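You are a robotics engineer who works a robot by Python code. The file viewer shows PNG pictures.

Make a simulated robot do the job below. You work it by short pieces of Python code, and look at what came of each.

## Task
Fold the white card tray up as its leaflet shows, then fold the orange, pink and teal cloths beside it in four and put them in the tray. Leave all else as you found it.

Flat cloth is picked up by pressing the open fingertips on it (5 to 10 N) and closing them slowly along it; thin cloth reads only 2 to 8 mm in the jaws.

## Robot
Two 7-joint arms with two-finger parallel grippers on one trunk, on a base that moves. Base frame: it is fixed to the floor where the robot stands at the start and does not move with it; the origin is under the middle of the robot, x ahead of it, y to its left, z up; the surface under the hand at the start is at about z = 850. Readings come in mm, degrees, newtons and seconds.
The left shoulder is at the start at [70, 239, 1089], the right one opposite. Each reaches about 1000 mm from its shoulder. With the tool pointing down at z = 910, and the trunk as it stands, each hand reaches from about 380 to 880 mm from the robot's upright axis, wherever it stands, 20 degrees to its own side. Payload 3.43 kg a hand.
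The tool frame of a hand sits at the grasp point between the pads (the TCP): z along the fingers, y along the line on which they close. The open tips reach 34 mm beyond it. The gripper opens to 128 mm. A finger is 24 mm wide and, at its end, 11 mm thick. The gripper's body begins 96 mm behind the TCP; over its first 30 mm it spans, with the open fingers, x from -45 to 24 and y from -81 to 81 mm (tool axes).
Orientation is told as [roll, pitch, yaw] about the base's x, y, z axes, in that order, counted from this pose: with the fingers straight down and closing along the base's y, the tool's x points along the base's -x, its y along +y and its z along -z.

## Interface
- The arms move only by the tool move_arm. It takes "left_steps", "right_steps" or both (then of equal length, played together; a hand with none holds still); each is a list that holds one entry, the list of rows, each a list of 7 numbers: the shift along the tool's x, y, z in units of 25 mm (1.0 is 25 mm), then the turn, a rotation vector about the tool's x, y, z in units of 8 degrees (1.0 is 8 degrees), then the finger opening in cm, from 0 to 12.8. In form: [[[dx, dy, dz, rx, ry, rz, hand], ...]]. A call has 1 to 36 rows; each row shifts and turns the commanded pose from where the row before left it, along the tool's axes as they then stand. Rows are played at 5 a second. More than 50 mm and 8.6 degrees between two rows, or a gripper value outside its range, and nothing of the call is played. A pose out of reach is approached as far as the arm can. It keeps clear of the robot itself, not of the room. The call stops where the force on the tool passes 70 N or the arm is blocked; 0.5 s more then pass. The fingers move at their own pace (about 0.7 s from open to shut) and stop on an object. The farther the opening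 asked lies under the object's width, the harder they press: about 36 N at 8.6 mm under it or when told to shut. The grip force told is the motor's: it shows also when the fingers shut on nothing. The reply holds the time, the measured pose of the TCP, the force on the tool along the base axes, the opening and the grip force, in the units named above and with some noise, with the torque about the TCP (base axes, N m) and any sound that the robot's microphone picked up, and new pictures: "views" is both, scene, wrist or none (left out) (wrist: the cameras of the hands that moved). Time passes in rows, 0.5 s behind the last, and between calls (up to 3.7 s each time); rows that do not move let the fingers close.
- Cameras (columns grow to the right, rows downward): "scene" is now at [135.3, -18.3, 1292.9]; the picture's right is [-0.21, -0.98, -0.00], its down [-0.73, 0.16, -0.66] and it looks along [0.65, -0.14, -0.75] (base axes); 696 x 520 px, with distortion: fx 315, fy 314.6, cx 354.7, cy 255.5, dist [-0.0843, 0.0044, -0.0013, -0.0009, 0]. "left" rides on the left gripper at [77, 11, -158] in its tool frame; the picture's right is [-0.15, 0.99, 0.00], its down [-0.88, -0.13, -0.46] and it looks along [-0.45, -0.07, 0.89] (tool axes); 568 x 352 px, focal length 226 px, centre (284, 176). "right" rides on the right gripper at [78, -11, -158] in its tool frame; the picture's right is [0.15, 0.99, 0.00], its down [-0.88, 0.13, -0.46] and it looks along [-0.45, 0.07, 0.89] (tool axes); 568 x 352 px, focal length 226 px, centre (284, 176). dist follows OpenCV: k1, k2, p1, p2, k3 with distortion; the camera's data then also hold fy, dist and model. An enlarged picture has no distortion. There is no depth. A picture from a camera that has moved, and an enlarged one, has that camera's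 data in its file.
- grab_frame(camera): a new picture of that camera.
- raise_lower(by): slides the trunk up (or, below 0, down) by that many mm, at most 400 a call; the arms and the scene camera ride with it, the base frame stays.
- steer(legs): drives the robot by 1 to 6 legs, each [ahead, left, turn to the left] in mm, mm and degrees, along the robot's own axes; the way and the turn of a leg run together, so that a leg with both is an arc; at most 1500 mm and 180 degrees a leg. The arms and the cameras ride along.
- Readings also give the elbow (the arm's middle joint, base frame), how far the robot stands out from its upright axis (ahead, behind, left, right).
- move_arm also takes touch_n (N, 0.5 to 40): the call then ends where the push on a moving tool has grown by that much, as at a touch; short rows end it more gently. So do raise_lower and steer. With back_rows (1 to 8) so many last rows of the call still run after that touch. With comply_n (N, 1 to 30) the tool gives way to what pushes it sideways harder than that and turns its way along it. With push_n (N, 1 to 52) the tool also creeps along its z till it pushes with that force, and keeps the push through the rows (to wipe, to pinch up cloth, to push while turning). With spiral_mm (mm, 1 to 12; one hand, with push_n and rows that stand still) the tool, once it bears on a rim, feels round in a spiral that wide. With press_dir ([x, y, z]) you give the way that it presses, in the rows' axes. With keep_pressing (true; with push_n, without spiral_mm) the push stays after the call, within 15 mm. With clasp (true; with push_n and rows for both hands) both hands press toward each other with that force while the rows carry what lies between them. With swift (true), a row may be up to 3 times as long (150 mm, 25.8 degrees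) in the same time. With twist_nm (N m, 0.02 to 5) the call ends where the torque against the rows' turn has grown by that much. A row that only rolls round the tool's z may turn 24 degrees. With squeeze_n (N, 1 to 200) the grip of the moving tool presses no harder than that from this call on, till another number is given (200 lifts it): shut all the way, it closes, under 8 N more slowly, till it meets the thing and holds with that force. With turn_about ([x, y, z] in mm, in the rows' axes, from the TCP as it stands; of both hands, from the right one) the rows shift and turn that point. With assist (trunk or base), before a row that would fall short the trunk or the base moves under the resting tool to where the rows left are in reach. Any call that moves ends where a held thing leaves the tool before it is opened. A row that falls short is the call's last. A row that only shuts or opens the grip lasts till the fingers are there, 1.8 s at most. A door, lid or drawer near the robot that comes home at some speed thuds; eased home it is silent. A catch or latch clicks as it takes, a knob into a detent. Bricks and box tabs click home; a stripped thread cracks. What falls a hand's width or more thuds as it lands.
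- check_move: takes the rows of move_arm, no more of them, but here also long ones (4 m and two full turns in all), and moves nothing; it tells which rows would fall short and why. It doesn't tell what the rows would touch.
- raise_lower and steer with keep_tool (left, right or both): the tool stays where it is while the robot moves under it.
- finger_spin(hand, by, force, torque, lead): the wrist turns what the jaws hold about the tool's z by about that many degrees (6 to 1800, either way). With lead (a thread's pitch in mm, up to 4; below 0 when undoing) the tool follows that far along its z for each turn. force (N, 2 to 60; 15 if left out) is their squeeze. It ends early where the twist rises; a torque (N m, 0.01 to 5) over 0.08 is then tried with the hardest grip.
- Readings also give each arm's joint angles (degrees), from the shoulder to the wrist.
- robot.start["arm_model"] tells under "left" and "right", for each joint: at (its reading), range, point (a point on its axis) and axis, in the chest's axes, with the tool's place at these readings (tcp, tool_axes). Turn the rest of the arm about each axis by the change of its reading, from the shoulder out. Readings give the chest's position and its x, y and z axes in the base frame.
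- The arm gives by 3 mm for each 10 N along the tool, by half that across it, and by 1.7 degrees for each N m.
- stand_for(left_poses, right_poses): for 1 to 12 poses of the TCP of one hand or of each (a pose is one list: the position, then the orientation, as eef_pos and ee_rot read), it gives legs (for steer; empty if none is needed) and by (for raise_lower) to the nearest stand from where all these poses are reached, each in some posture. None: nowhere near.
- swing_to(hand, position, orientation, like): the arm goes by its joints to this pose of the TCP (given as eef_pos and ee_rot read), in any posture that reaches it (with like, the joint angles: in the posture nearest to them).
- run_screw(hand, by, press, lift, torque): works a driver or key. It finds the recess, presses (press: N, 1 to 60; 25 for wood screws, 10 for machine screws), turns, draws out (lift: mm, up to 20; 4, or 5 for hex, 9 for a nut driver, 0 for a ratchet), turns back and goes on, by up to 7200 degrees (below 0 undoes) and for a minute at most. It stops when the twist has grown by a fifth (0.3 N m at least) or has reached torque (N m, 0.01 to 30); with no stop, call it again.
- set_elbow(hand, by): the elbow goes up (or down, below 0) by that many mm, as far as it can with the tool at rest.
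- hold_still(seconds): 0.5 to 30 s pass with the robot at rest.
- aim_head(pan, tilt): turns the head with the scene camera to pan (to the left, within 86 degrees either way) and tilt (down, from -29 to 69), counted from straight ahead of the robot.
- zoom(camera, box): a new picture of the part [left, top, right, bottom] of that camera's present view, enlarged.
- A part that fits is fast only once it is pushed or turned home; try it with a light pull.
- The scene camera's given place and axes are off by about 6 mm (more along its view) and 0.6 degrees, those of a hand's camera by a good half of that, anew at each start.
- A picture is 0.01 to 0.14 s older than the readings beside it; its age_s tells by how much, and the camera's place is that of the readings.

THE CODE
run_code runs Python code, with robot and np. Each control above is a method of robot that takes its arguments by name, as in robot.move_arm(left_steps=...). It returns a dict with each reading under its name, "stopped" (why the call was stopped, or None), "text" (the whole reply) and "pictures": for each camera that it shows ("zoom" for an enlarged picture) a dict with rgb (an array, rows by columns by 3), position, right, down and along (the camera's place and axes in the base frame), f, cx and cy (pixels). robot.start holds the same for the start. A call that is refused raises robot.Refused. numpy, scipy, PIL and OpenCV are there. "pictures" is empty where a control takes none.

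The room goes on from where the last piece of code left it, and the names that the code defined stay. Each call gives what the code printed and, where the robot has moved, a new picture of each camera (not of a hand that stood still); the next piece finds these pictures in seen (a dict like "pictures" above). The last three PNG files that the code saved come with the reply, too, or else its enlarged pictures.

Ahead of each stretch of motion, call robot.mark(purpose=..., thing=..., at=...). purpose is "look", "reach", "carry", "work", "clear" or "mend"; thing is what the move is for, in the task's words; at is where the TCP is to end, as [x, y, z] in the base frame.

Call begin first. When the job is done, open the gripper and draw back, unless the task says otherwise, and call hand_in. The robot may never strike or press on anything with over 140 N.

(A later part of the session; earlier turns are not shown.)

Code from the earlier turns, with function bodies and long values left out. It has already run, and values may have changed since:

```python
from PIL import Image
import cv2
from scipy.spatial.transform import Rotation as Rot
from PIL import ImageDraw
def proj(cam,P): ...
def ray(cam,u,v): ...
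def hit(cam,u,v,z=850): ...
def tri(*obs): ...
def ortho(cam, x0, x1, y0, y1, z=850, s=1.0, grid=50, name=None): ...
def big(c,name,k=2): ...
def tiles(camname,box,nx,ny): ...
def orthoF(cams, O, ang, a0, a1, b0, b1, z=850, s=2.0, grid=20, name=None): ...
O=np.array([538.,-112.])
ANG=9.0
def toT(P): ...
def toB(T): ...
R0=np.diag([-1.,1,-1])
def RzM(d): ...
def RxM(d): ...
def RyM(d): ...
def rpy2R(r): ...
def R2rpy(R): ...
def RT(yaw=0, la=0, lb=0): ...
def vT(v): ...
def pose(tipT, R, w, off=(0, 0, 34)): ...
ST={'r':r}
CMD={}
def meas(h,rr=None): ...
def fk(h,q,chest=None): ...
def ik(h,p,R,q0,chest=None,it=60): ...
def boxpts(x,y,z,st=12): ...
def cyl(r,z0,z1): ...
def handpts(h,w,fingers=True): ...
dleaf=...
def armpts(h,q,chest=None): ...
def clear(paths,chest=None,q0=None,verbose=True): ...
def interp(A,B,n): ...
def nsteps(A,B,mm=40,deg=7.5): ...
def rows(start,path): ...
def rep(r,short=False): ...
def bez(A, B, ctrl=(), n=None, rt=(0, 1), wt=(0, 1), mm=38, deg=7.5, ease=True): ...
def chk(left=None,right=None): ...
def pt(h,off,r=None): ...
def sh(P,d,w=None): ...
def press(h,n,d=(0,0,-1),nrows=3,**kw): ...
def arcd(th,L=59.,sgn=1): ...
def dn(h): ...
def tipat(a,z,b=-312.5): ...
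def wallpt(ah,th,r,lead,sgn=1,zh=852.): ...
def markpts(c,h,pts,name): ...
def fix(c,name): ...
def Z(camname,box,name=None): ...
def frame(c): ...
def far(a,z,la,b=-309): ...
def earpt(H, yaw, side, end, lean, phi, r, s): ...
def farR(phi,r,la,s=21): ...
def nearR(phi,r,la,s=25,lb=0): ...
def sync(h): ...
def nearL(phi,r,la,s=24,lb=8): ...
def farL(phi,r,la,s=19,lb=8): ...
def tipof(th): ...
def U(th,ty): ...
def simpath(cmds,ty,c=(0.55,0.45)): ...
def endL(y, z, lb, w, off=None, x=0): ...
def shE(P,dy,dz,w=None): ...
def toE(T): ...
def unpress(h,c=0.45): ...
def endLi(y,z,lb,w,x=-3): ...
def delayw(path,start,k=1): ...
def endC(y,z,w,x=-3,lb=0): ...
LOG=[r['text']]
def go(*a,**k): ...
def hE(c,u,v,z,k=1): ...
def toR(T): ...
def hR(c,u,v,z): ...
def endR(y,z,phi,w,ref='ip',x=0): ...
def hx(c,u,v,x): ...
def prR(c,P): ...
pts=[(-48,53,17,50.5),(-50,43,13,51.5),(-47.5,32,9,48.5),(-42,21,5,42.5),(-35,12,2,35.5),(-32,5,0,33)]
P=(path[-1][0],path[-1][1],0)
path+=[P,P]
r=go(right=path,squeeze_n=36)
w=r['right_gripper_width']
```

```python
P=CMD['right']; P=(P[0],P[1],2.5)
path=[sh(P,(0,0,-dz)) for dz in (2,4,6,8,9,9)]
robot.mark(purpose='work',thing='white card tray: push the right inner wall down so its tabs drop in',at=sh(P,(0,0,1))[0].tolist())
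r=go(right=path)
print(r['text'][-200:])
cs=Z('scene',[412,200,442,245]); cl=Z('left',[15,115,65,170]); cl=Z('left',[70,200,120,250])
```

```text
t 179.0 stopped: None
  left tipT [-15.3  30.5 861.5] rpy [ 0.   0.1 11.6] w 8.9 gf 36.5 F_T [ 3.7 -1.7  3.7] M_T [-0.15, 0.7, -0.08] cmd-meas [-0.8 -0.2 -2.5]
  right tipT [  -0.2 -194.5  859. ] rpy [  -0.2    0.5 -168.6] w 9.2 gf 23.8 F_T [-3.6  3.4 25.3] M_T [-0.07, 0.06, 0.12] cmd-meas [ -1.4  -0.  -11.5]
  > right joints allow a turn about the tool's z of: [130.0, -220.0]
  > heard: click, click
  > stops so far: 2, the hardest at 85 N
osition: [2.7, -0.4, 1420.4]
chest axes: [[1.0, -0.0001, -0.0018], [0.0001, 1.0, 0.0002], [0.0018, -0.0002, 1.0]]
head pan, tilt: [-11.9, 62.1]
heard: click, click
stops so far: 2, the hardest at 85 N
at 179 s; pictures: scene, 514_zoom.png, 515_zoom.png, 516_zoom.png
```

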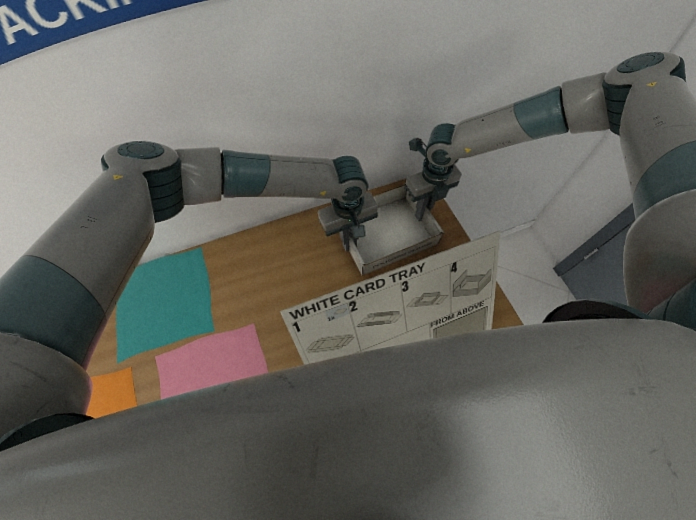

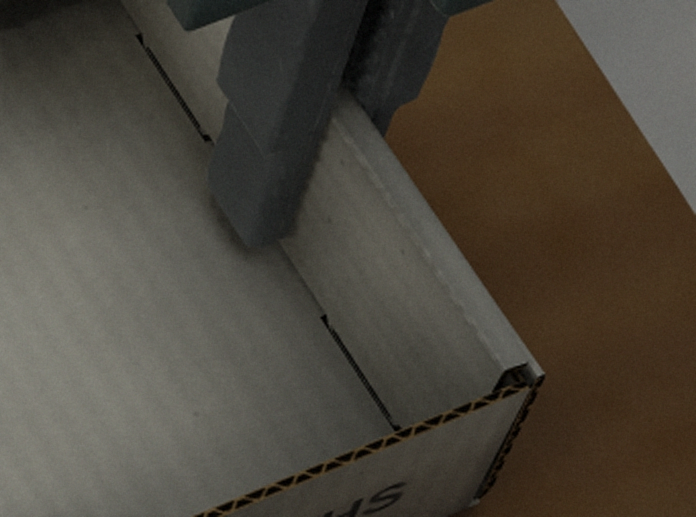

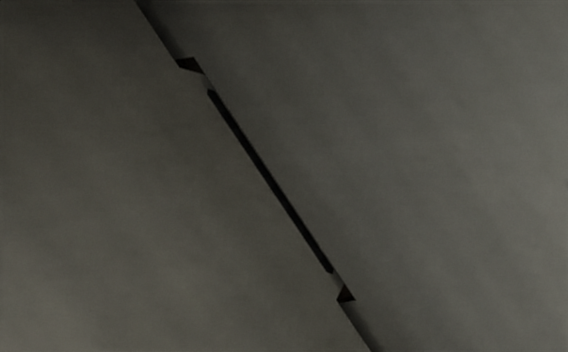

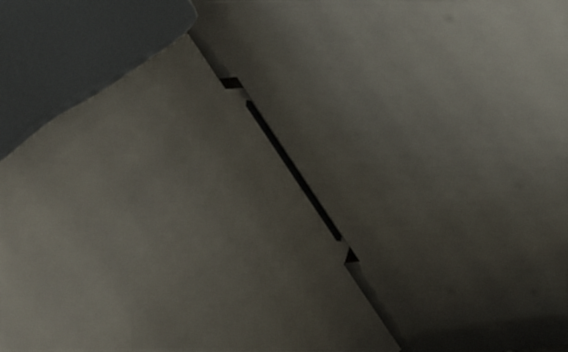

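```python
print(toR(pt('right',(0,0,34))))
pts=[(-5,-1,14),(-5,6,18),(-5,22,20),(-5,45,20),(-4.6,62,20),(0,66,20),(3.3,62,20),(3.6,58,20),(3.6,55,20),(3.6,52,20),(3.6,49,20),(3.6,46,20),(3.6,46,20),(3.6,46,20)]
path=[endR(y,z,0,w,'c') for y,z,w in pts]
robot.mark(purpose='work',thing='white card tray: press the right rim down to seat its tabs',at=endR(3.6,57,0,20,'c')[0].tolist())
r=go(right=path)
w=r['right_gripper_width']; print('ip',toR(pt('right',(0,-w/2,34))))
cs=Z('scene',[400,190,450,245]); cl=Z('left',[10,100,130,260]); cr=Z('right',[140,0,428,240])
```

```text
[ 1.7 -4.8  6. ]
t 181.9 stopped: None
  left tipT [-15.1  30.7 861.4] rpy [ 0.   0.1 11.6] w 8.9 gf 36.2 F_T [ 3.6 -1.3  4.2] M_T [-0.05, 0.54, -0.03] cmd-meas [-0.9 -0.5 -2.4]
  right tipT [  -0.8 -203.6  909.4] rpy [  -0.3    0.2 -168.5] w 21.1 gf 0.1 F_T [-3.8  0.1 22.5] M_T [0.21, 0.19, 0.02] cmd-meas [ -0.6   0.8 -10.4]
  > right joints allow a turn about the tool's z of: [130.0, -220.0]
  > stops so far: 2, the hardest at 85 N
ip [ 0.7 -6.3 56.5]
at 182 s; pictures: scene, right, 519_zoom.png, 520_zoom.png, 521_zoom.png
```

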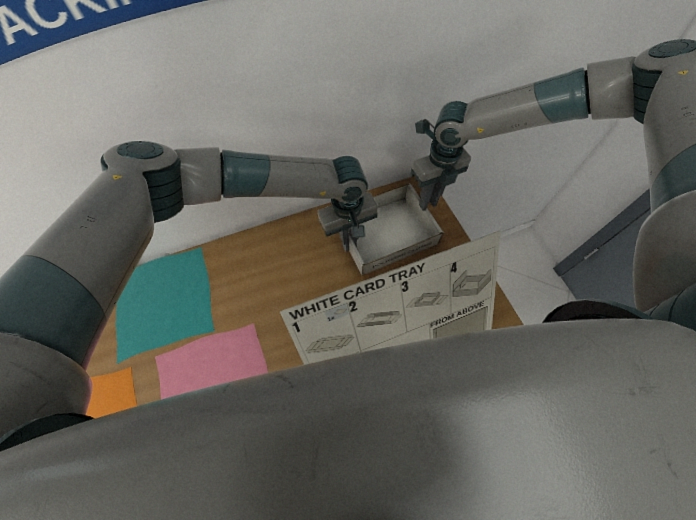

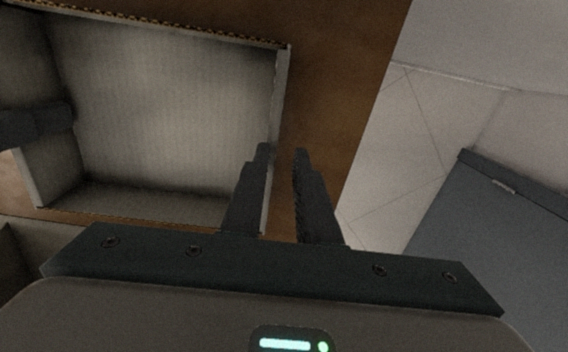

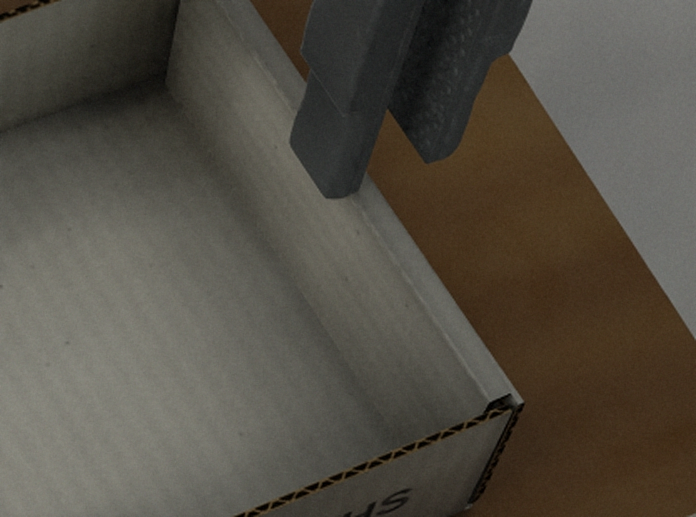

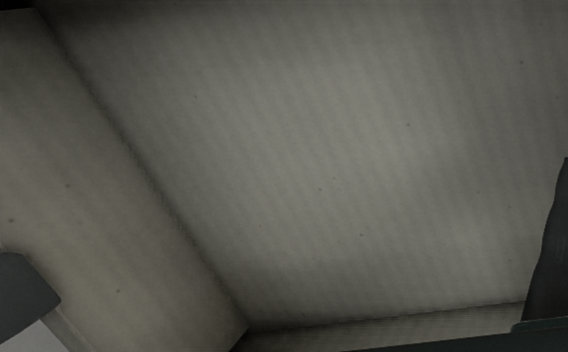

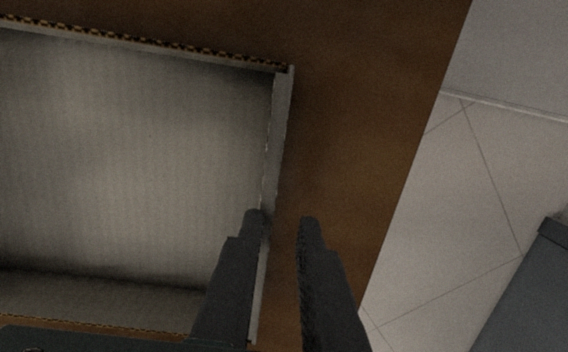

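```python
cs=frame('scene'); orthoF(cs,O,ANG,-420,200,200,950,850,1.2,50,'a.png')
c2=Z('scene',[420,100,480,160],'b.png')
```

```text
at 182 s; pictures: a.png, b.png
```

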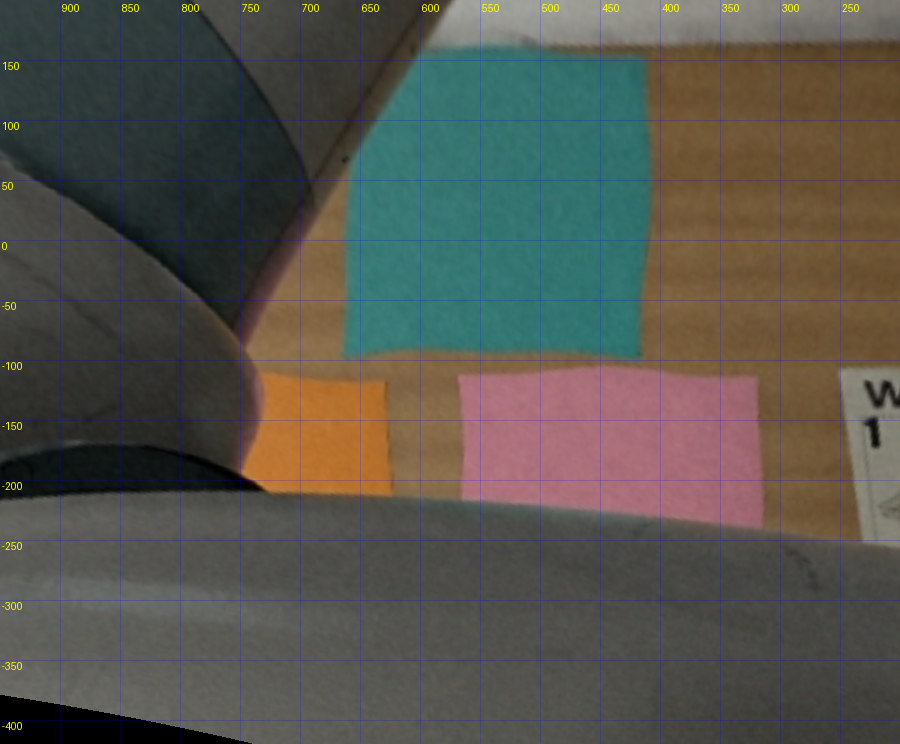

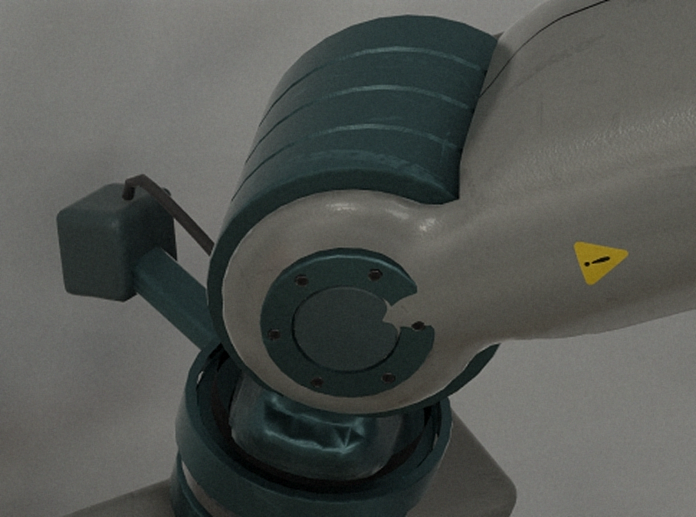

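```python
def chestT(a,b,z): return (toB([a,b,z]),RzM(ANG))
QL=np.array([90,50,-100,110,-85,75,-20.]); QR=QL.copy()
def tryq(h,a,b,yaw,la,lb,ch,z=850):
    P=pose([a,b,z],RT(yaw,la,lb),30)
    q,e=ik(h,P[0],P[1],QL,ch,it=200); ap,rad=armpts(h,q,ch)
    return q,e,(dleaf(toT(ap))-rad).min(),toT(fk(h,q,ch)[2][3])
np.set_printoptions(precision=0,suppress=True,linewidth=200)
for ch,nm in((chestT(-750,600,1420),'hi'),(chestT(-750,600,1280),'mid')):
    print(nm)
    for h,a,b,yaw,la,lb in[('left',-130,865,90,0,0),('right',-130,645,-90,0,0),('left',-365,865,90,-40,0),('right',-365,645,-90,-40,0),('left',-365,865,90,0,0),('right',-365,645,-90,0,0),('left',-130,865,90,40,0),('right',-130,645,-90,40,0),('left',-130,560,90,0,0),('right',-130,340,-90,0,0),('right',-365,340,-90,-40,0),('right',20,265,-180,0,0),('right',-95,440,-90,0,0),('right',130,440,-90,-15,0),('left',130,655,90,-15,0)]:
        q,e,dl,el=tryq(h,a,b,yaw,la,lb,ch); print(h,a,b,yaw,la,q,round(e),'leaf',round(dl),'elbow',el)
np.set_printoptions(precision=1)
def rpy(R): 
    return np.degrees(Rot.from_matrix(R@R0.T).as_euler('xyz')).tolist()
def P6(P): return P[0].tolist()+rpy(P[1])
print(P6(meas('right')),ST['r']['right_ee_rot'])
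print(robot.stand_for(left_poses=[P6(pose([a,b,850],RT(90,la,0),30)) for a,b,la in[(-130,865,0),(-365,865,-40),(-130,560,0),(-365,560,-40)]],right_poses=[P6(pose([a,b,850],RT(-90,la,0),30)) for a,b,la in[(-130,645,0),(-365,645,-40),(-130,340,0),(-365,340,-40),(20,265,0)]]))
```

```text
hi
left -130 865 90 0 [  71.   36. -108.   80. -102.   60.  -40.] 0 leaf 588 elbow [-340. 1065. 1295.]
right -130 645 -90 0 [  70.    1. -108.   62. -100.   65.  -24.] 0 leaf 157 elbow [-284.  381. 1266.]
left -365 865 90 -40 [  67.   36. -147.  134. -164.   91.   48.] 160 leaf 606 elbow [-363. 1075. 1257.]
right -365 645 -90 -40 [  58.   -3. -131.  113. -164.  102.   47.] 0 leaf 154 elbow [-331.  407. 1179.]
left -365 865 90 0 [  66.   51. -116.  121. -130.   63.   -6.] 0 leaf 597 elbow [-419. 1153. 1289.]
right -365 645 -90 0 [  66.    7. -114.  105. -121.   72.   18.] 0 leaf 115 elbow [-296.  336. 1238.]
left -130 865 90 40 [  66.    9. -105.   18.  -72.  100.  -82.] 46 leaf 585 elbow [-296.  879. 1239.]
right -130 645 -90 40 [  66.  -11. -100.   19.  -69.   99.  -59.] 93 leaf 226 elbow [-306.  475. 1250.]
left -130 560 90 0 [  70.    2. -108.   62. -100.   65.  -24.] 0 leaf 287 elbow [-283.  824. 1266.]
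right -130 340 -90 0 [  71.   35. -108.   80. -102.   60.  -40.] 0 leaf 25 elbow [-338.  139. 1295.]
right -365 340 -90 -40 [  67.   35. -147.  134. -164.   92.   49.] 155 leaf 137 elbow [-359.  133. 1257.]
right 20 265 -180 0 [ 68.  13. -99.  14. -81.  66.   1.] 6 leaf 53 elbow [-293.  295. 1255.]
right -95 440 -90 0 [  71.   23. -107.   70.  -99.   62.  -38.] 0 leaf 74 elbow [-300.  226. 1283.]
right 130 440 -90 -15 [  67.    3. -103.   18.  -88.   51.  -70.] 60 leaf 122 elbow [-291.  372. 1247.]
left 130 655 90 -15 [  67.   -4. -106.   18.  -89.   53.  -61.] 82 leaf 435 elbow [-296.  776. 1246.]
mid
left -130 865 90 0 [  83.   41. -105.   93.  -96.   71.  -37.] 0 leaf 588 elbow [-345. 1100. 1232.]
right -130 645 -90 0 [  82.    6. -104.   77.  -94.   74.  -18.] 0 leaf 94 elbow [-259.  347. 1215.]
left -365 865 90 -40 [  81.   43. -147.  144. -164.   98.   41.] 148 leaf 610 elbow [-369. 1122. 1201.]
right -365 645 -90 -40 [  68.   -4. -120.  130. -151.  115.   47.] 0 leaf 130 elbow [-294.  418. 1110.]
left -365 865 90 0 [  81.   56. -112.  136. -115.   74.   -6.] 0 leaf 597 elbow [-426. 1180. 1226.]
right -365 645 -90 0 [  80.    8. -108.  118. -108.   78.   23.] 0 leaf 73 elbow [-263.  332. 1198.]
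left -130 865 90 40 [  76.   12. -107.   25.  -69.  109.  -78.] 0 leaf 599 elbow [-274.  901. 1169.]
right -130 645 -90 40 [ 75. -12. -97.  20. -68. 108. -56.] 44 leaf 199 elbow [-286.  482. 1172.]
left -130 560 90 0 [  82.    7. -104.   77.  -94.   74.  -18.] 0 leaf 287 elbow [-260.  857. 1215.]
right -130 340 -90 0 [  83.   41. -105.   93.  -96.   71.  -36.] 0 leaf -1 elbow [-344.  103. 1233.]
right -365 340 -90 -40 [  81.   42. -147.  144. -164.   98.   42.] 144 leaf 106 elbow [-363.   87. 1201.]
right 20 265 -180 0 [  81.   28. -102.   47.  -85.   73.   19.] 0 leaf 16 elbow [-296.  190. 1215.]
right -95 440 -90 0 [  83.   28. -104.   84.  -94.   72.  -33.] 0 leaf 30 elbow [-295.  188. 1226.]
right 130 440 -90 -15 [ 78.   1. -97.  15. -91.  62. -74.] 0 leaf 114 elbow [-266.  390. 1187.]
left 130 655 90 -15 [  78.   -6. -102.   18.  -90.   62.  -63.] 22 leaf 431 elbow [-271.  767. 1187.]
[569.0, -313.4, 943.4, -0.29999999999999405, 0.2000000000000003, -168.5] [-0.3, 0.2, -168.5]
{'stopped': None, 'text': 'legs: [[-75.0, 300.0, 0.0], [0.0, 0.0, 15.0]]\nby: 0.0', 'legs': [[-75.0, 300.0, 0.0], [0.0, 0.0, 15.0]], 'by': 0.0, 'pictures': {}}
at 182 s; pictures: scene
```

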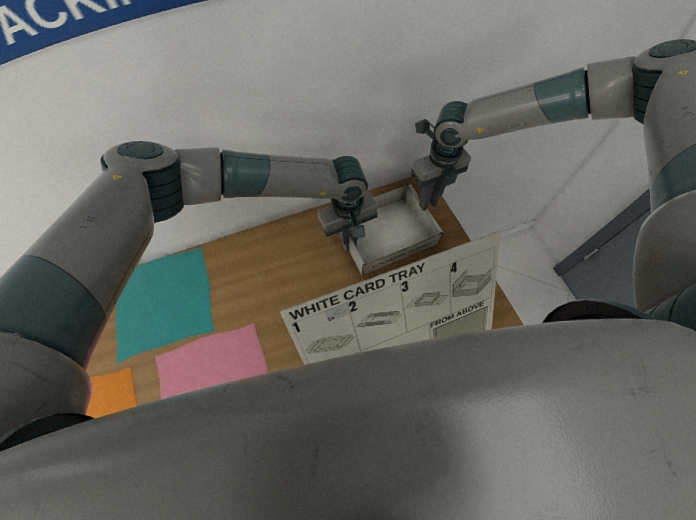

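```python
R1=CMD['right']; Ra=sh(R1,(0,0,14)); Rb=sh(R1,(0,0,40))
RB=pose([-70,-120,1165],RT(-100,0,0),40)
rp=[Ra,Rb]+bez(Rb,RB,ctrl=[toT(Rb[0])+np.array([0,0,150])],rt=(0.1,1))
L0=CMD['left']; L1=sh(L0,(0,0,6)); L2=sh(L0,(0,3,11))
LB=pose([18,376,862],RT(0,0,0),0); LB1=sh(LB,(0,0,8))
lp=[L0,L1,L2]+bez(L2,LB1,mm=36)+[sh(LB,(0,0,3)),sh(LB,(0,0,-1.5))]
chk(left=lp,right=rp)
robot.mark(purpose='carry',thing='white card tray: to the free spot beside the cloths',at=lp[-1][0].tolist())
r=go(left=lp,right=rp)
cs=Z('scene',[170,190,370,340])
```

```text
{'left ik': (0, 19), 'left hand-leaf': (81, 2), 'left arm-leaf': (140, 0), 'left wall': (88, 19), 'left table': (9, 0), 'right ik': (0, 19), 'right hand-leaf': (117, 13), 'right arm-leaf': (147, 0), 'right wall': (54, 3), 'right table': (63, 0), 'hands': (76, 0)}
left q [  74.9   44.1 -117.6  106.  -114.2   57.8  -99.3] elbow T [ -56.   645.3 1321. ]
right q [ 111.    48.9 -114.9  125.1  -83.5   75.1  -16.6] elbow T [-245.4 -397.1 1517.8]
20 rows: every row is in reach
t 187.4 stopped: None
  left tipT [ 18.2 376.1 862. ] rpy [0.2 0.1 8.9] w 8.9 gf 36.2 F_T [-0.9  0.2 -0.3] M_T [-0.07, -0.21, 0.03] cmd-meas [-0.2  0.  -1.5]
  right tipT [ -69.5 -121.  1164.6] rpy [  0.2   0.  -91.2] w 41.0 gf 0.0 F_T [0.3 0.2 0.3] M_T [-0.06, 0.06, -0.01] cmd-meas [-0.4  1.   0.4]
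  > left joints allow a turn about the tool's z of: [80.0, -330.0]
  > right joints allow a turn about the tool's z of: [190.0, -150.0]
  > stops so far: 2, the hardest at 85 N
at 187 s; pictures: scene, right, left, 529_zoom.png
```

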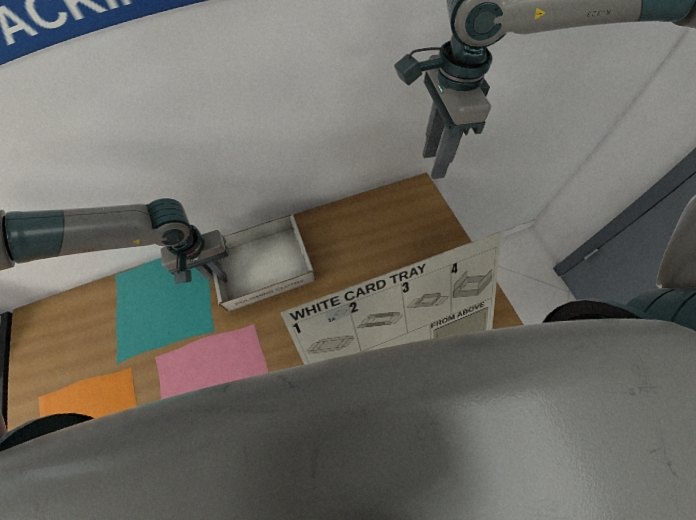

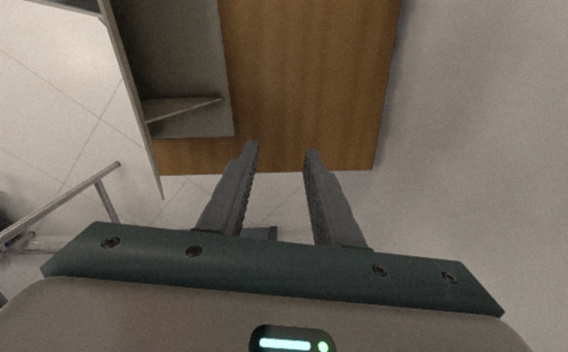

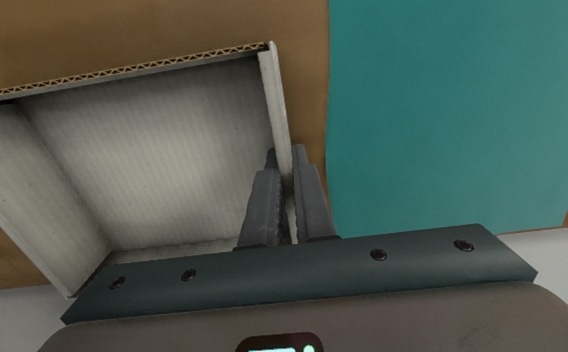

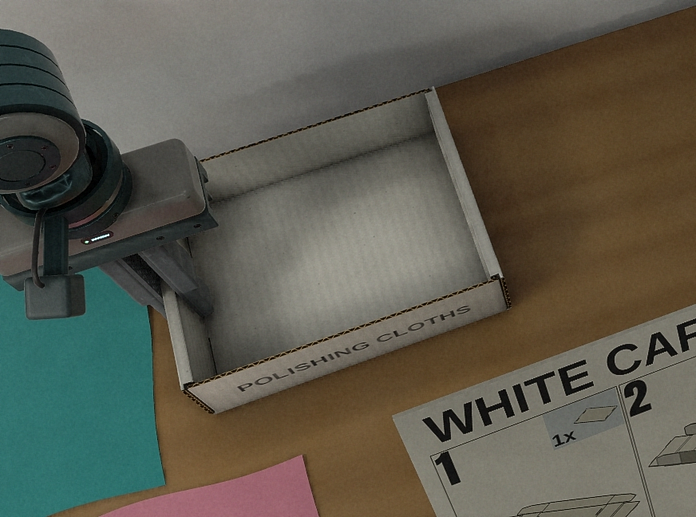

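```python
L0=CMD['left']; L1=sh(L0,(0,0,1),w=20); L2=sh(L0,(0,0,12),w=24); L3=sh(L0,(0,0,45),w=24); L4=sh(L0,(0,0,75),w=24)
LB=pose([-70,440,1100],RT(80,0,0),40)
lp=[L1,L1,L2,L3,L4]+bez(L4,LB,ctrl=[toT(L4[0])+np.array([0,0,80])])
chk(left=lp)
robot.mark(purpose='clear',thing='white card tray',at=lp[-1][0].tolist())
r=go(left=lp)
cl=frame('left'); big(cl,'a.png',2); cs=Z('scene',[0,260,200,460],'b.png')
```

```text
{'left ik': (0, 15), 'left hand-leaf': (162, 7), 'left arm-leaf': (217, 1), 'left wall': (69, 8), 'left table': (12, 1), 'right ik': (0, 0), 'right hand-leaf': (117, 0), 'right arm-leaf': (303, 0), 'right wall': (144, 0), 'right table': (315, 0), 'hands': (331, 11)}
left q [  92.2   66.5 -103.2  139.   -98.    82.1  -18. ] elbow T [-148.2  765.  1421. ]
16 rows: every row is in reach
t 191.3 stopped: None
  left tipT [ -70.3  439.6 1101.5] rpy [-0.1 -0.1 89. ] w 40.2 gf 0.1 F_T [ 0.5 -0.2 -0.3] M_T [0.05, 0.1, -0.01] cmd-meas [ 0.4  0.5 -1.5]
  right tipT [ -70.4 -120.9 1164.8] rpy [  0.2   0.  -91.2] w 41.0 gf 0.0 F_T [0.1 0.2 0.3] M_T [-0.04, 0.03, 0.01] cmd-meas [0.5 0.9 0.2]
  > left joints allow a turn about the tool's z of: [150.0, -190.0]
  > stops so far: 2, the hardest at 85 N
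at 191 s; pictures: scene, left, a.png, b.png
```

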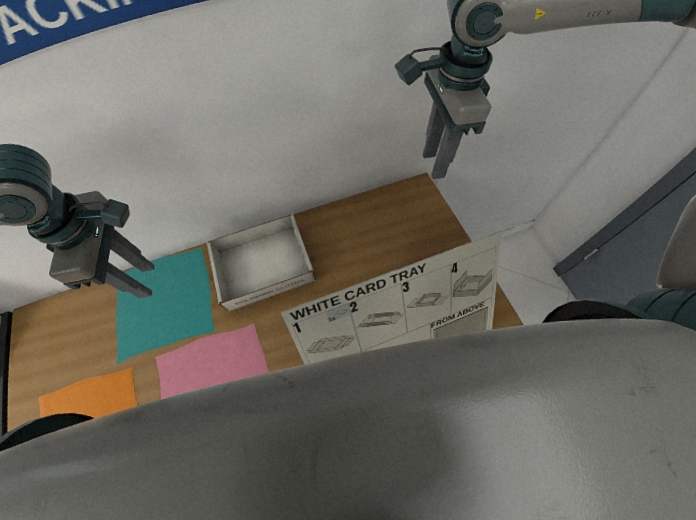

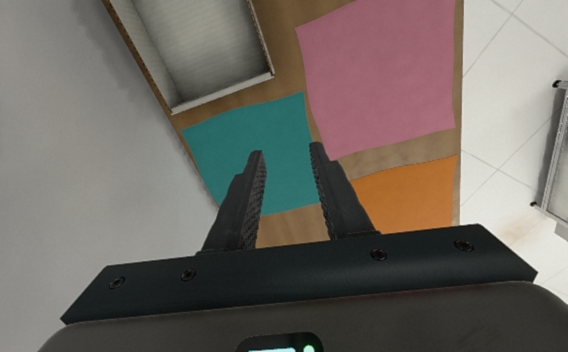

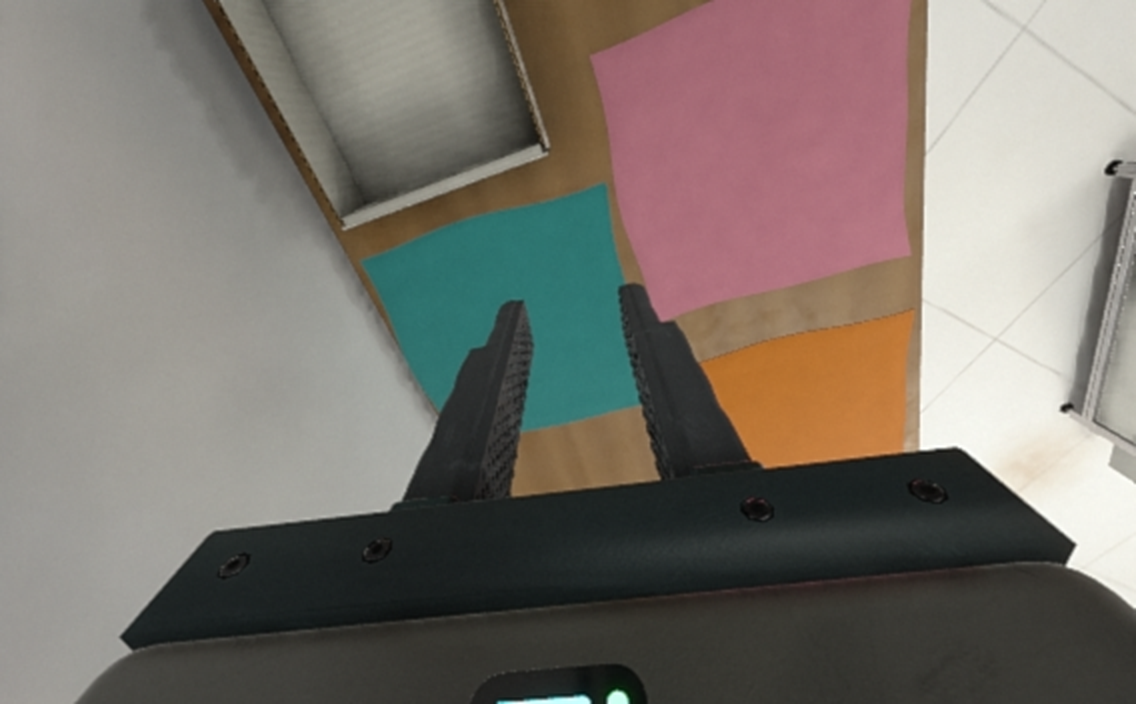

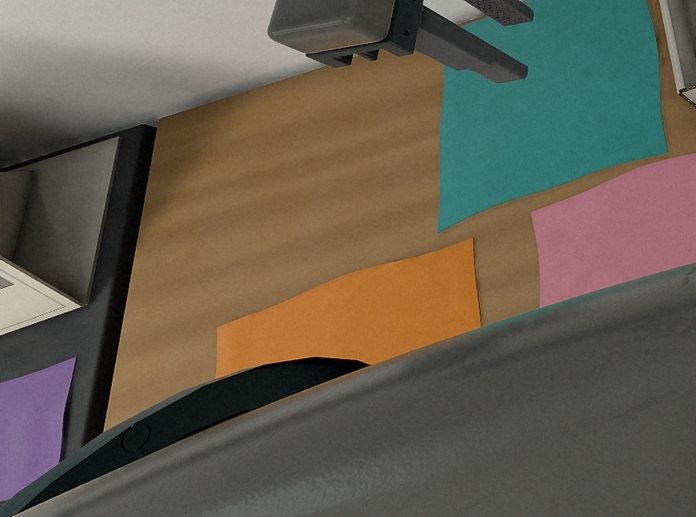

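```python
def hT(c,u,v,z=850,k=1): return toT(hit(c,u/k,v/k,z))
for n,uv,z in [('caster1',(1113,167),30),('caster2',(1066,408),30),('cart',(1136,300),150),('cart',(1085,420),150),('pink FR',(590,55),851),('pink FL',(660,322),851),('pink NL',(911,255),851),('orange NR',(914,310),851),('teal NR',(608,183),851),('teal FR',(361,260),851),('edge',(925,100),850),('edge',(920,420),850),('tray',(547,150),911),('tray',(344,228),911)]:
    print(n,hT(cl,*uv,z,2))
for n,uv,z in [('table FL',(158,119),850),('table L',(104,430),850),('purple',(76,357),850),('stand foot',(88,303),850),('stand foot',(120,137),850),('orange FL',(217,326),851),('orange FR',(473,238),851),('teal NL',(439,232),851),('teal NR',(667,152),851),('pink FL',(531,212),851)]:
    print(n,hT(cs,*uv,z))
c=Z('left',[440,0,568,260],'a.png')
```

```text
caster1 [-1378.8   906.9    30. ]
caster2 [-1376.2  1687.6    30. ]
cart [-1377.5  1241.4   150. ]
cart [-1315.2  1627.9   150. ]
pink FR [-123.6  322.   851. ]
pink FL [-122.7  572.9  851. ]
pink NL [-373.1  581.   851. ]
orange NR [-376.3  643.2  851. ]
teal NR [-109.6  422.   851. ]
teal FR [144.2 413.1 851. ]
edge [-384.4  444.1  850. ]
edge [-384.7  793.3  850. ]
tray [-69.6 376.  911. ]
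tray [111.4 377.9 911. ]
table FL [154.1 971.2 850. ]
table L [-176.3  965.2  850. ]
purple [ -95.6 1004.6  850. ]
stand foot [ -43.2 1004.3  850. ]
stand foot [ 145.4 1008.7  850. ]
orange FL [-115.3  875.2  851. ]
orange FR [-118.8  627.9  851. ]
teal NL [-99.1 662.2 851. ]
teal NR [-99.6 416.5 851. ]
pink FL [-113.   567.3  851. ]
at 191 s; pictures: a.png
```

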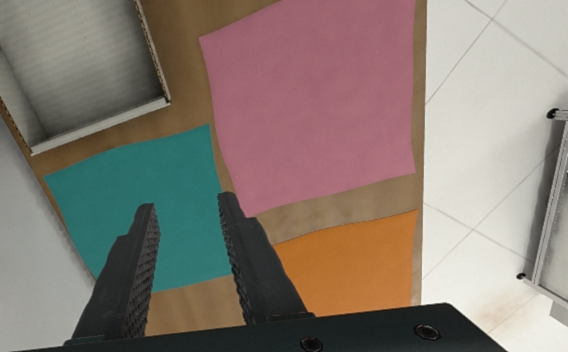

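```python
tg=toB([-690,620,0])[:2]-np.array(ST['r']['robot x, y, heading'][:2]); d=(RzM(-4.5)@np.r_[tg,0])[:2]; print(tg,d)
robot.mark(purpose='reach',thing='orange cloth: stand in front of it',at=toB([-300,920,1135]).tolist())
r=robot.steer(legs=[[float(d[0]),float(d[1]),9.0]]); ST['r']=r; LOG.append(r['text'])
r=robot.aim_head(pan=0,tilt=62); ST['r']=r; LOG.append(r['text'])
sync('left');sync('right'); rep(r)
xy=r['robot x, y, heading']; print(xy,toT([xy[0],xy[1],0]))
cs=frame('scene'); big(cs,'a.png',2)
```

```text
[-242.5  391.4] [-211.   409.2]
t 196.1 stopped: None
  left tipT [-291.8  934.9 1101.6] rpy [ 0.  -0.2 97.7] w 40.2 gf 0.0 F_T [-0.5  0.6  0. ] M_T [-0.1, -0.1, 0.0] cmd-meas [0. 0. 0.]
  right tipT [-205.8  380.8 1164.7] rpy [  0.2   0.  -82.4] w 41.0 gf 0.0 F_T [-0.1 -0.1  0.3] M_T [0.03, -0.0, 0.01] cmd-meas [0. 0. 0.]
  > stops so far: 2, the hardest at 85 N
[-244.9, 397.3, 8.9] [-693.6  625.5    0. ]
at 196 s; pictures: scene, right, left, a.png
```

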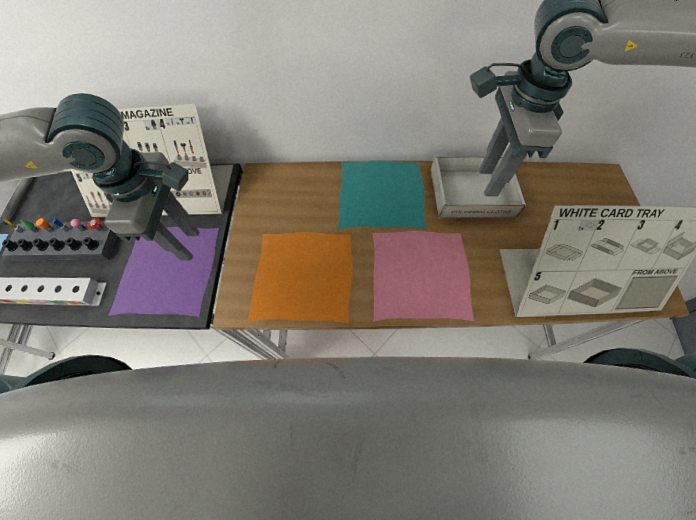

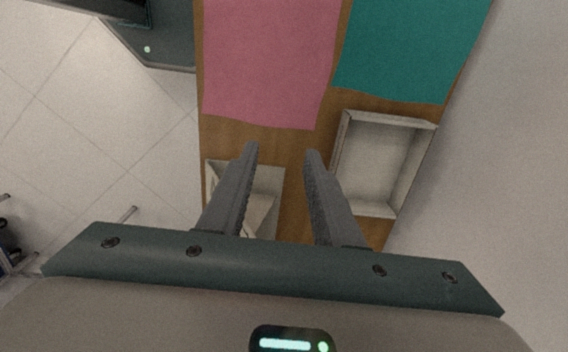

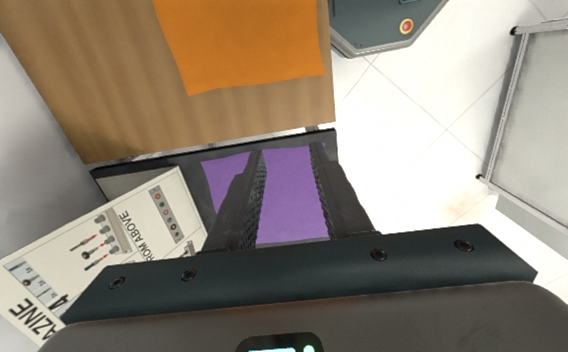

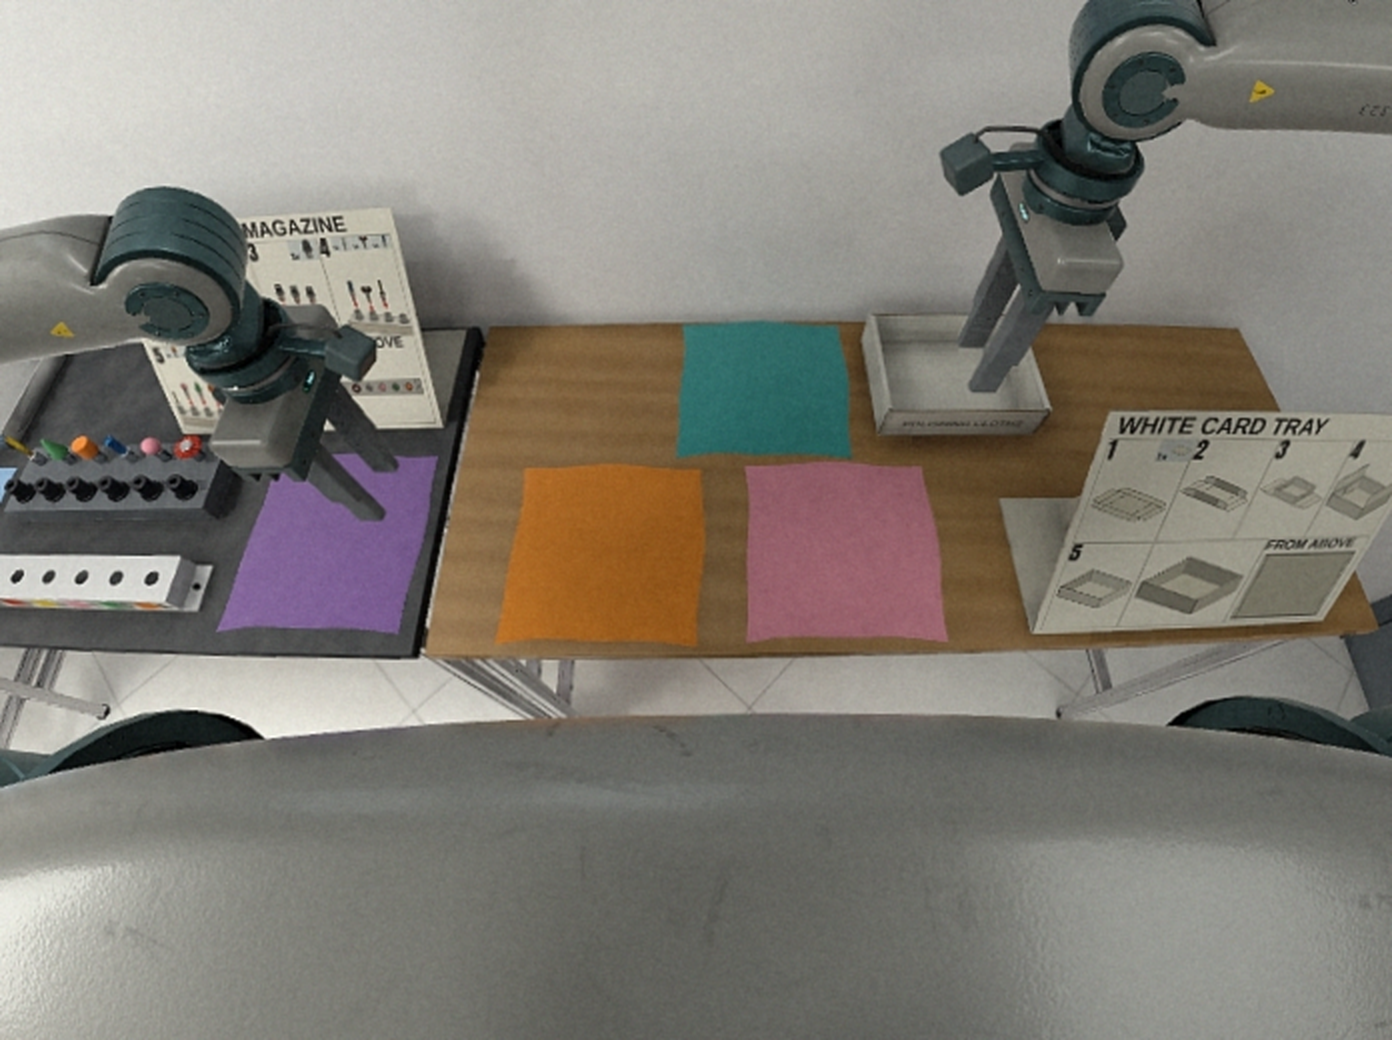

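```python
tl=tiles('scene',[225,145,545,335],3,2)
orthoF(tl,O,ANG,-410,170,130,990,851,1.4,50,'a.png')
cl=Z('left',[130,0,350,135]); cr=Z('right',[190,0,470,175])
orthoF(cl,O,ANG,-410,-90,700,990,851,2.5,20,'b.png'); orthoF(cr,O,ANG,-410,170,280,620,851,1.8,20,'c.png')
```

```text
at 196 s; pictures: a.png, b.png, c.png
```

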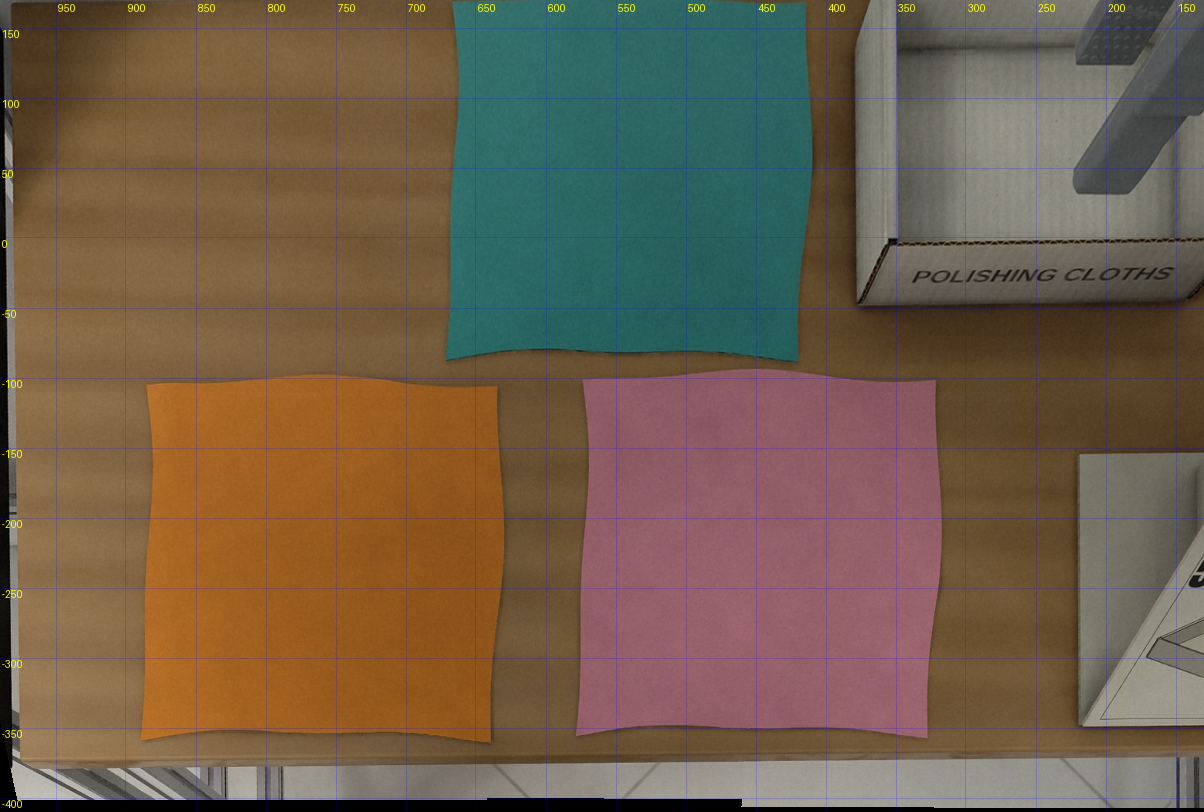

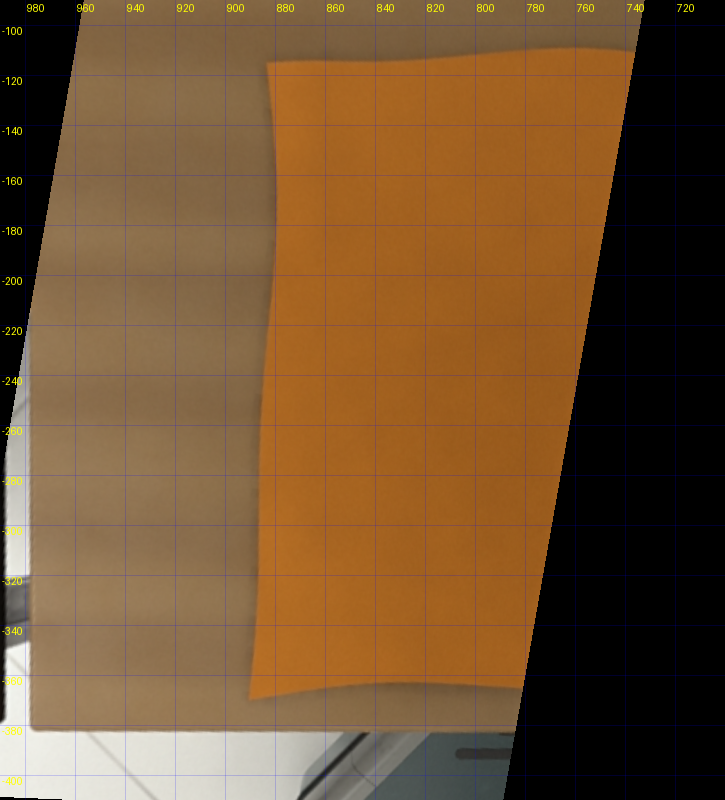

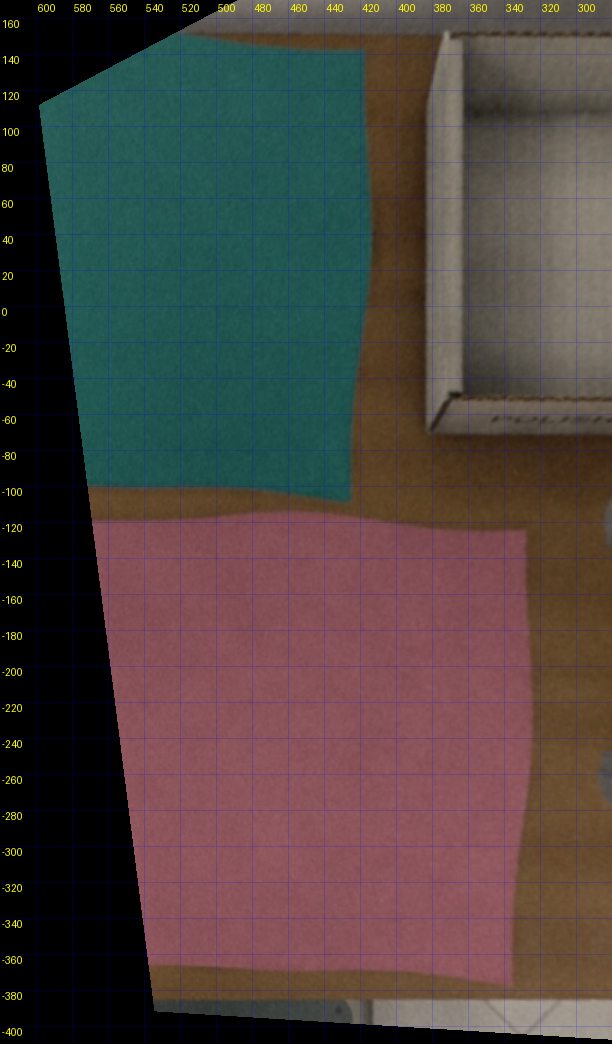

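```python
from scipy.optimize import least_squares
raw=robot.grab_frame(camera='scene')['pictures']['scene']
PAIRS=[((-104.5,885),(-115,883)),((-358.5,889),(-369.5,890.5)),((-101,321.5),(-124.5,328)),((-356.5,327),(-377.5,335.5)),((-88,420),(-108.5,425.5)),((-48,377),(-71,383))]
CAL=[(raw,proj(raw,toB([*s,851])),toB([*t,851])) for s,t in PAIRS]
def fitSC():
    global SC
    def res(x):
        global SC
        SC=x; out=[x[:3]/0.0105,x[3:]/7]
        for c,uv,P in CAL:
            cc=fix(c,'scene'); out.append((proj(cc,P)-uv)*np.linalg.norm(P-cc['position'])/cc['f']/2.0)
        return np.concatenate(out)
    s=least_squares(res,np.zeros(6),x_scale=[.01]*3+[7]*3); SC=s.x; print(np.degrees(SC[:3]),SC[3:],np.round(s.fun[6:]*2,1))
fitSC()
HUE={'orange':(8,20,150),'pink':(160,180,60),'teal':(78,98,90)}
def outline(col,a0,a1,b0,b1,z=851,cams=None,name='a.png',s=2.5):
    if cams is None:
        c=frame('scene'); uv=proj(c,toB(np.array([[a,b,z] for a in(a0,a1) for b in(b0,b1)],float)))
        box=[max(0,uv[:,0].min()-3),max(0,uv[:,1].min()-3),min(696,uv[:,0].max()+3),min(520,uv[:,1].max()+3)]
        cams=[Z('scene',box)]
    im=np.array(orthoF(cams,O,ANG,a0,a1,b0,b1,z,s,0)); hsv=cv2.cvtColor(cv2.GaussianBlur(im,(5,5),0),cv2.COLOR_RGB2HSV)
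    lo,hi,sm=HUE[col]; m=(hsv[...,0]>=lo)&(hsv[...,0]<=hi)&(hsv[...,1]>sm)
    if col=='orange': m&=hsv[...,1]>185
    m=cv2.morphologyEx(m.astype(np.uint8),cv2.MORPH_OPEN,np.ones((3,3)))
    cs_,_=cv2.findContours(m,cv2.RETR_EXTERNAL,cv2.CHAIN_APPROX_NONE); k=max(cs_,key=cv2.contourArea)[:,0,:]
    T=np.c_[a1-(k[:,1]+.5)/s,b1-(k[:,0]+.5)/s]
    C={n:T[np.argmax(T@np.array(d))] for n,d in dict(FL=(1,1),FR=(1,-1),NL=(-1,1),NR=(-1,-1)).items()}
    I=orthoF(cams,O,ANG,a0,a1,b0,b1,z,s,20); d=ImageDraw.Draw(I)
    for p in C.values(): x,y=(b1-p[1])*s,(a1-p[0])*s; d.ellipse([x-4,y-4,x+4,y+4],outline='white')
    if name: I.save(name)
    print(col,{n:np.round(p,1).tolist() for n,p in C.items()},'area cm2',round(cv2.contourArea(k)/s/s/100))
    return C
Co=outline('orange',-400,-95,610,920); Cp=outline('pink',-400,-95,300,610,name=None); Ct=outline('teal',-125,170,400,700,name=None)
```

```text
[-0.4 -0.1  0.9] [-0.5  8.2  2.5] [ 1.2 -2.3  1.1  1.  -0.2  0.3  0.5  2.7 -1.4 -1.  -1.4 -0.2]
orange {'FL': [-120.0, 882.6], 'FR': [-124.8, 637.0], 'NL': [-367.6, 891.0], 'NR': [-373.2, 644.6]} area cm2 608
pink {'FL': [-120.4, 574.6], 'FR': [-126.0, 328.6], 'NL': [-369.2, 583.0], 'NR': [-375.2, 337.0]} area cm2 607
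teal {'FL': [145.4, 663.4], 'FR': [139.8, 417.4], 'NL': [-103.8, 671.4], 'NR': [-109.8, 425.0]} area cm2 611
at 196 s; pictures: a.png
```

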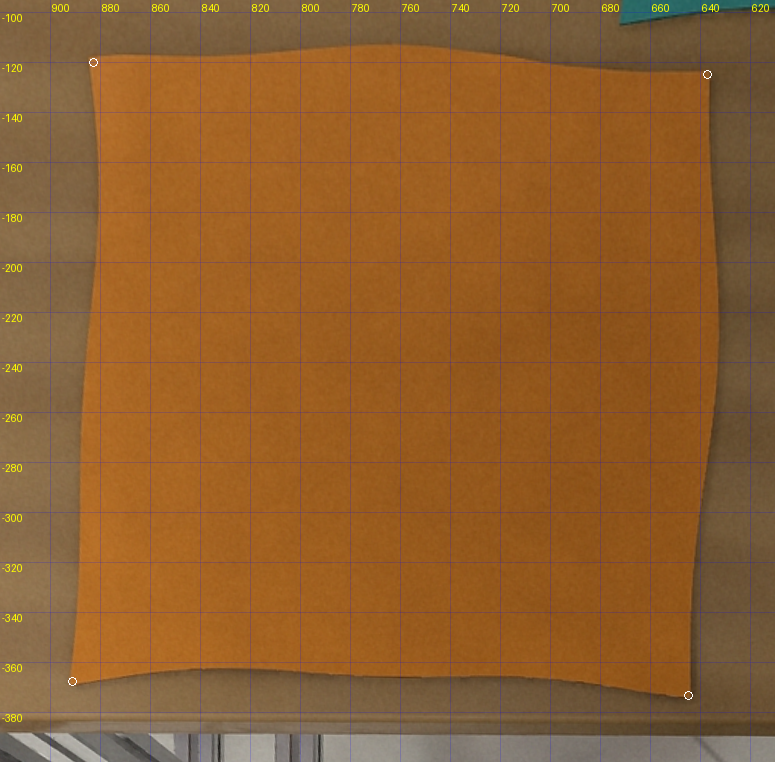

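```python
c=Z('left',[255,0,345,85],'a.png'); c2=Z('left',[150,0,240,100],'b.png')
cams=[Z('left',[x,y,x+95,y+59]) for x in(150,240) for y in(0,50)]
s=6
im=np.array(orthoF(cams,O,ANG,-385,-100,870,900,851,s,0)).astype(float)
sc=(im[...,0]-im[...,2])/(im[...,0]+im[...,2]+1); sc=cv2.GaussianBlur(sc,(0,0),2)
ed=[]
for i in range(sc.shape[0]):
    j=np.argmax(sc[i]>0.53); ed.append(900-j/s)
ed=np.array(ed); A_=-100-np.arange(len(ed))/s
I=Image.new('RGB',(len(ed),400),'white'); d=ImageDraw.Draw(I)
d.line([(i,200-(e-885)*25) for i,e in enumerate(ed) if 870<e<899],fill='black'); I.save('c.png')
```

```text
at 196 s; pictures: a.png, b.png, c.png
```

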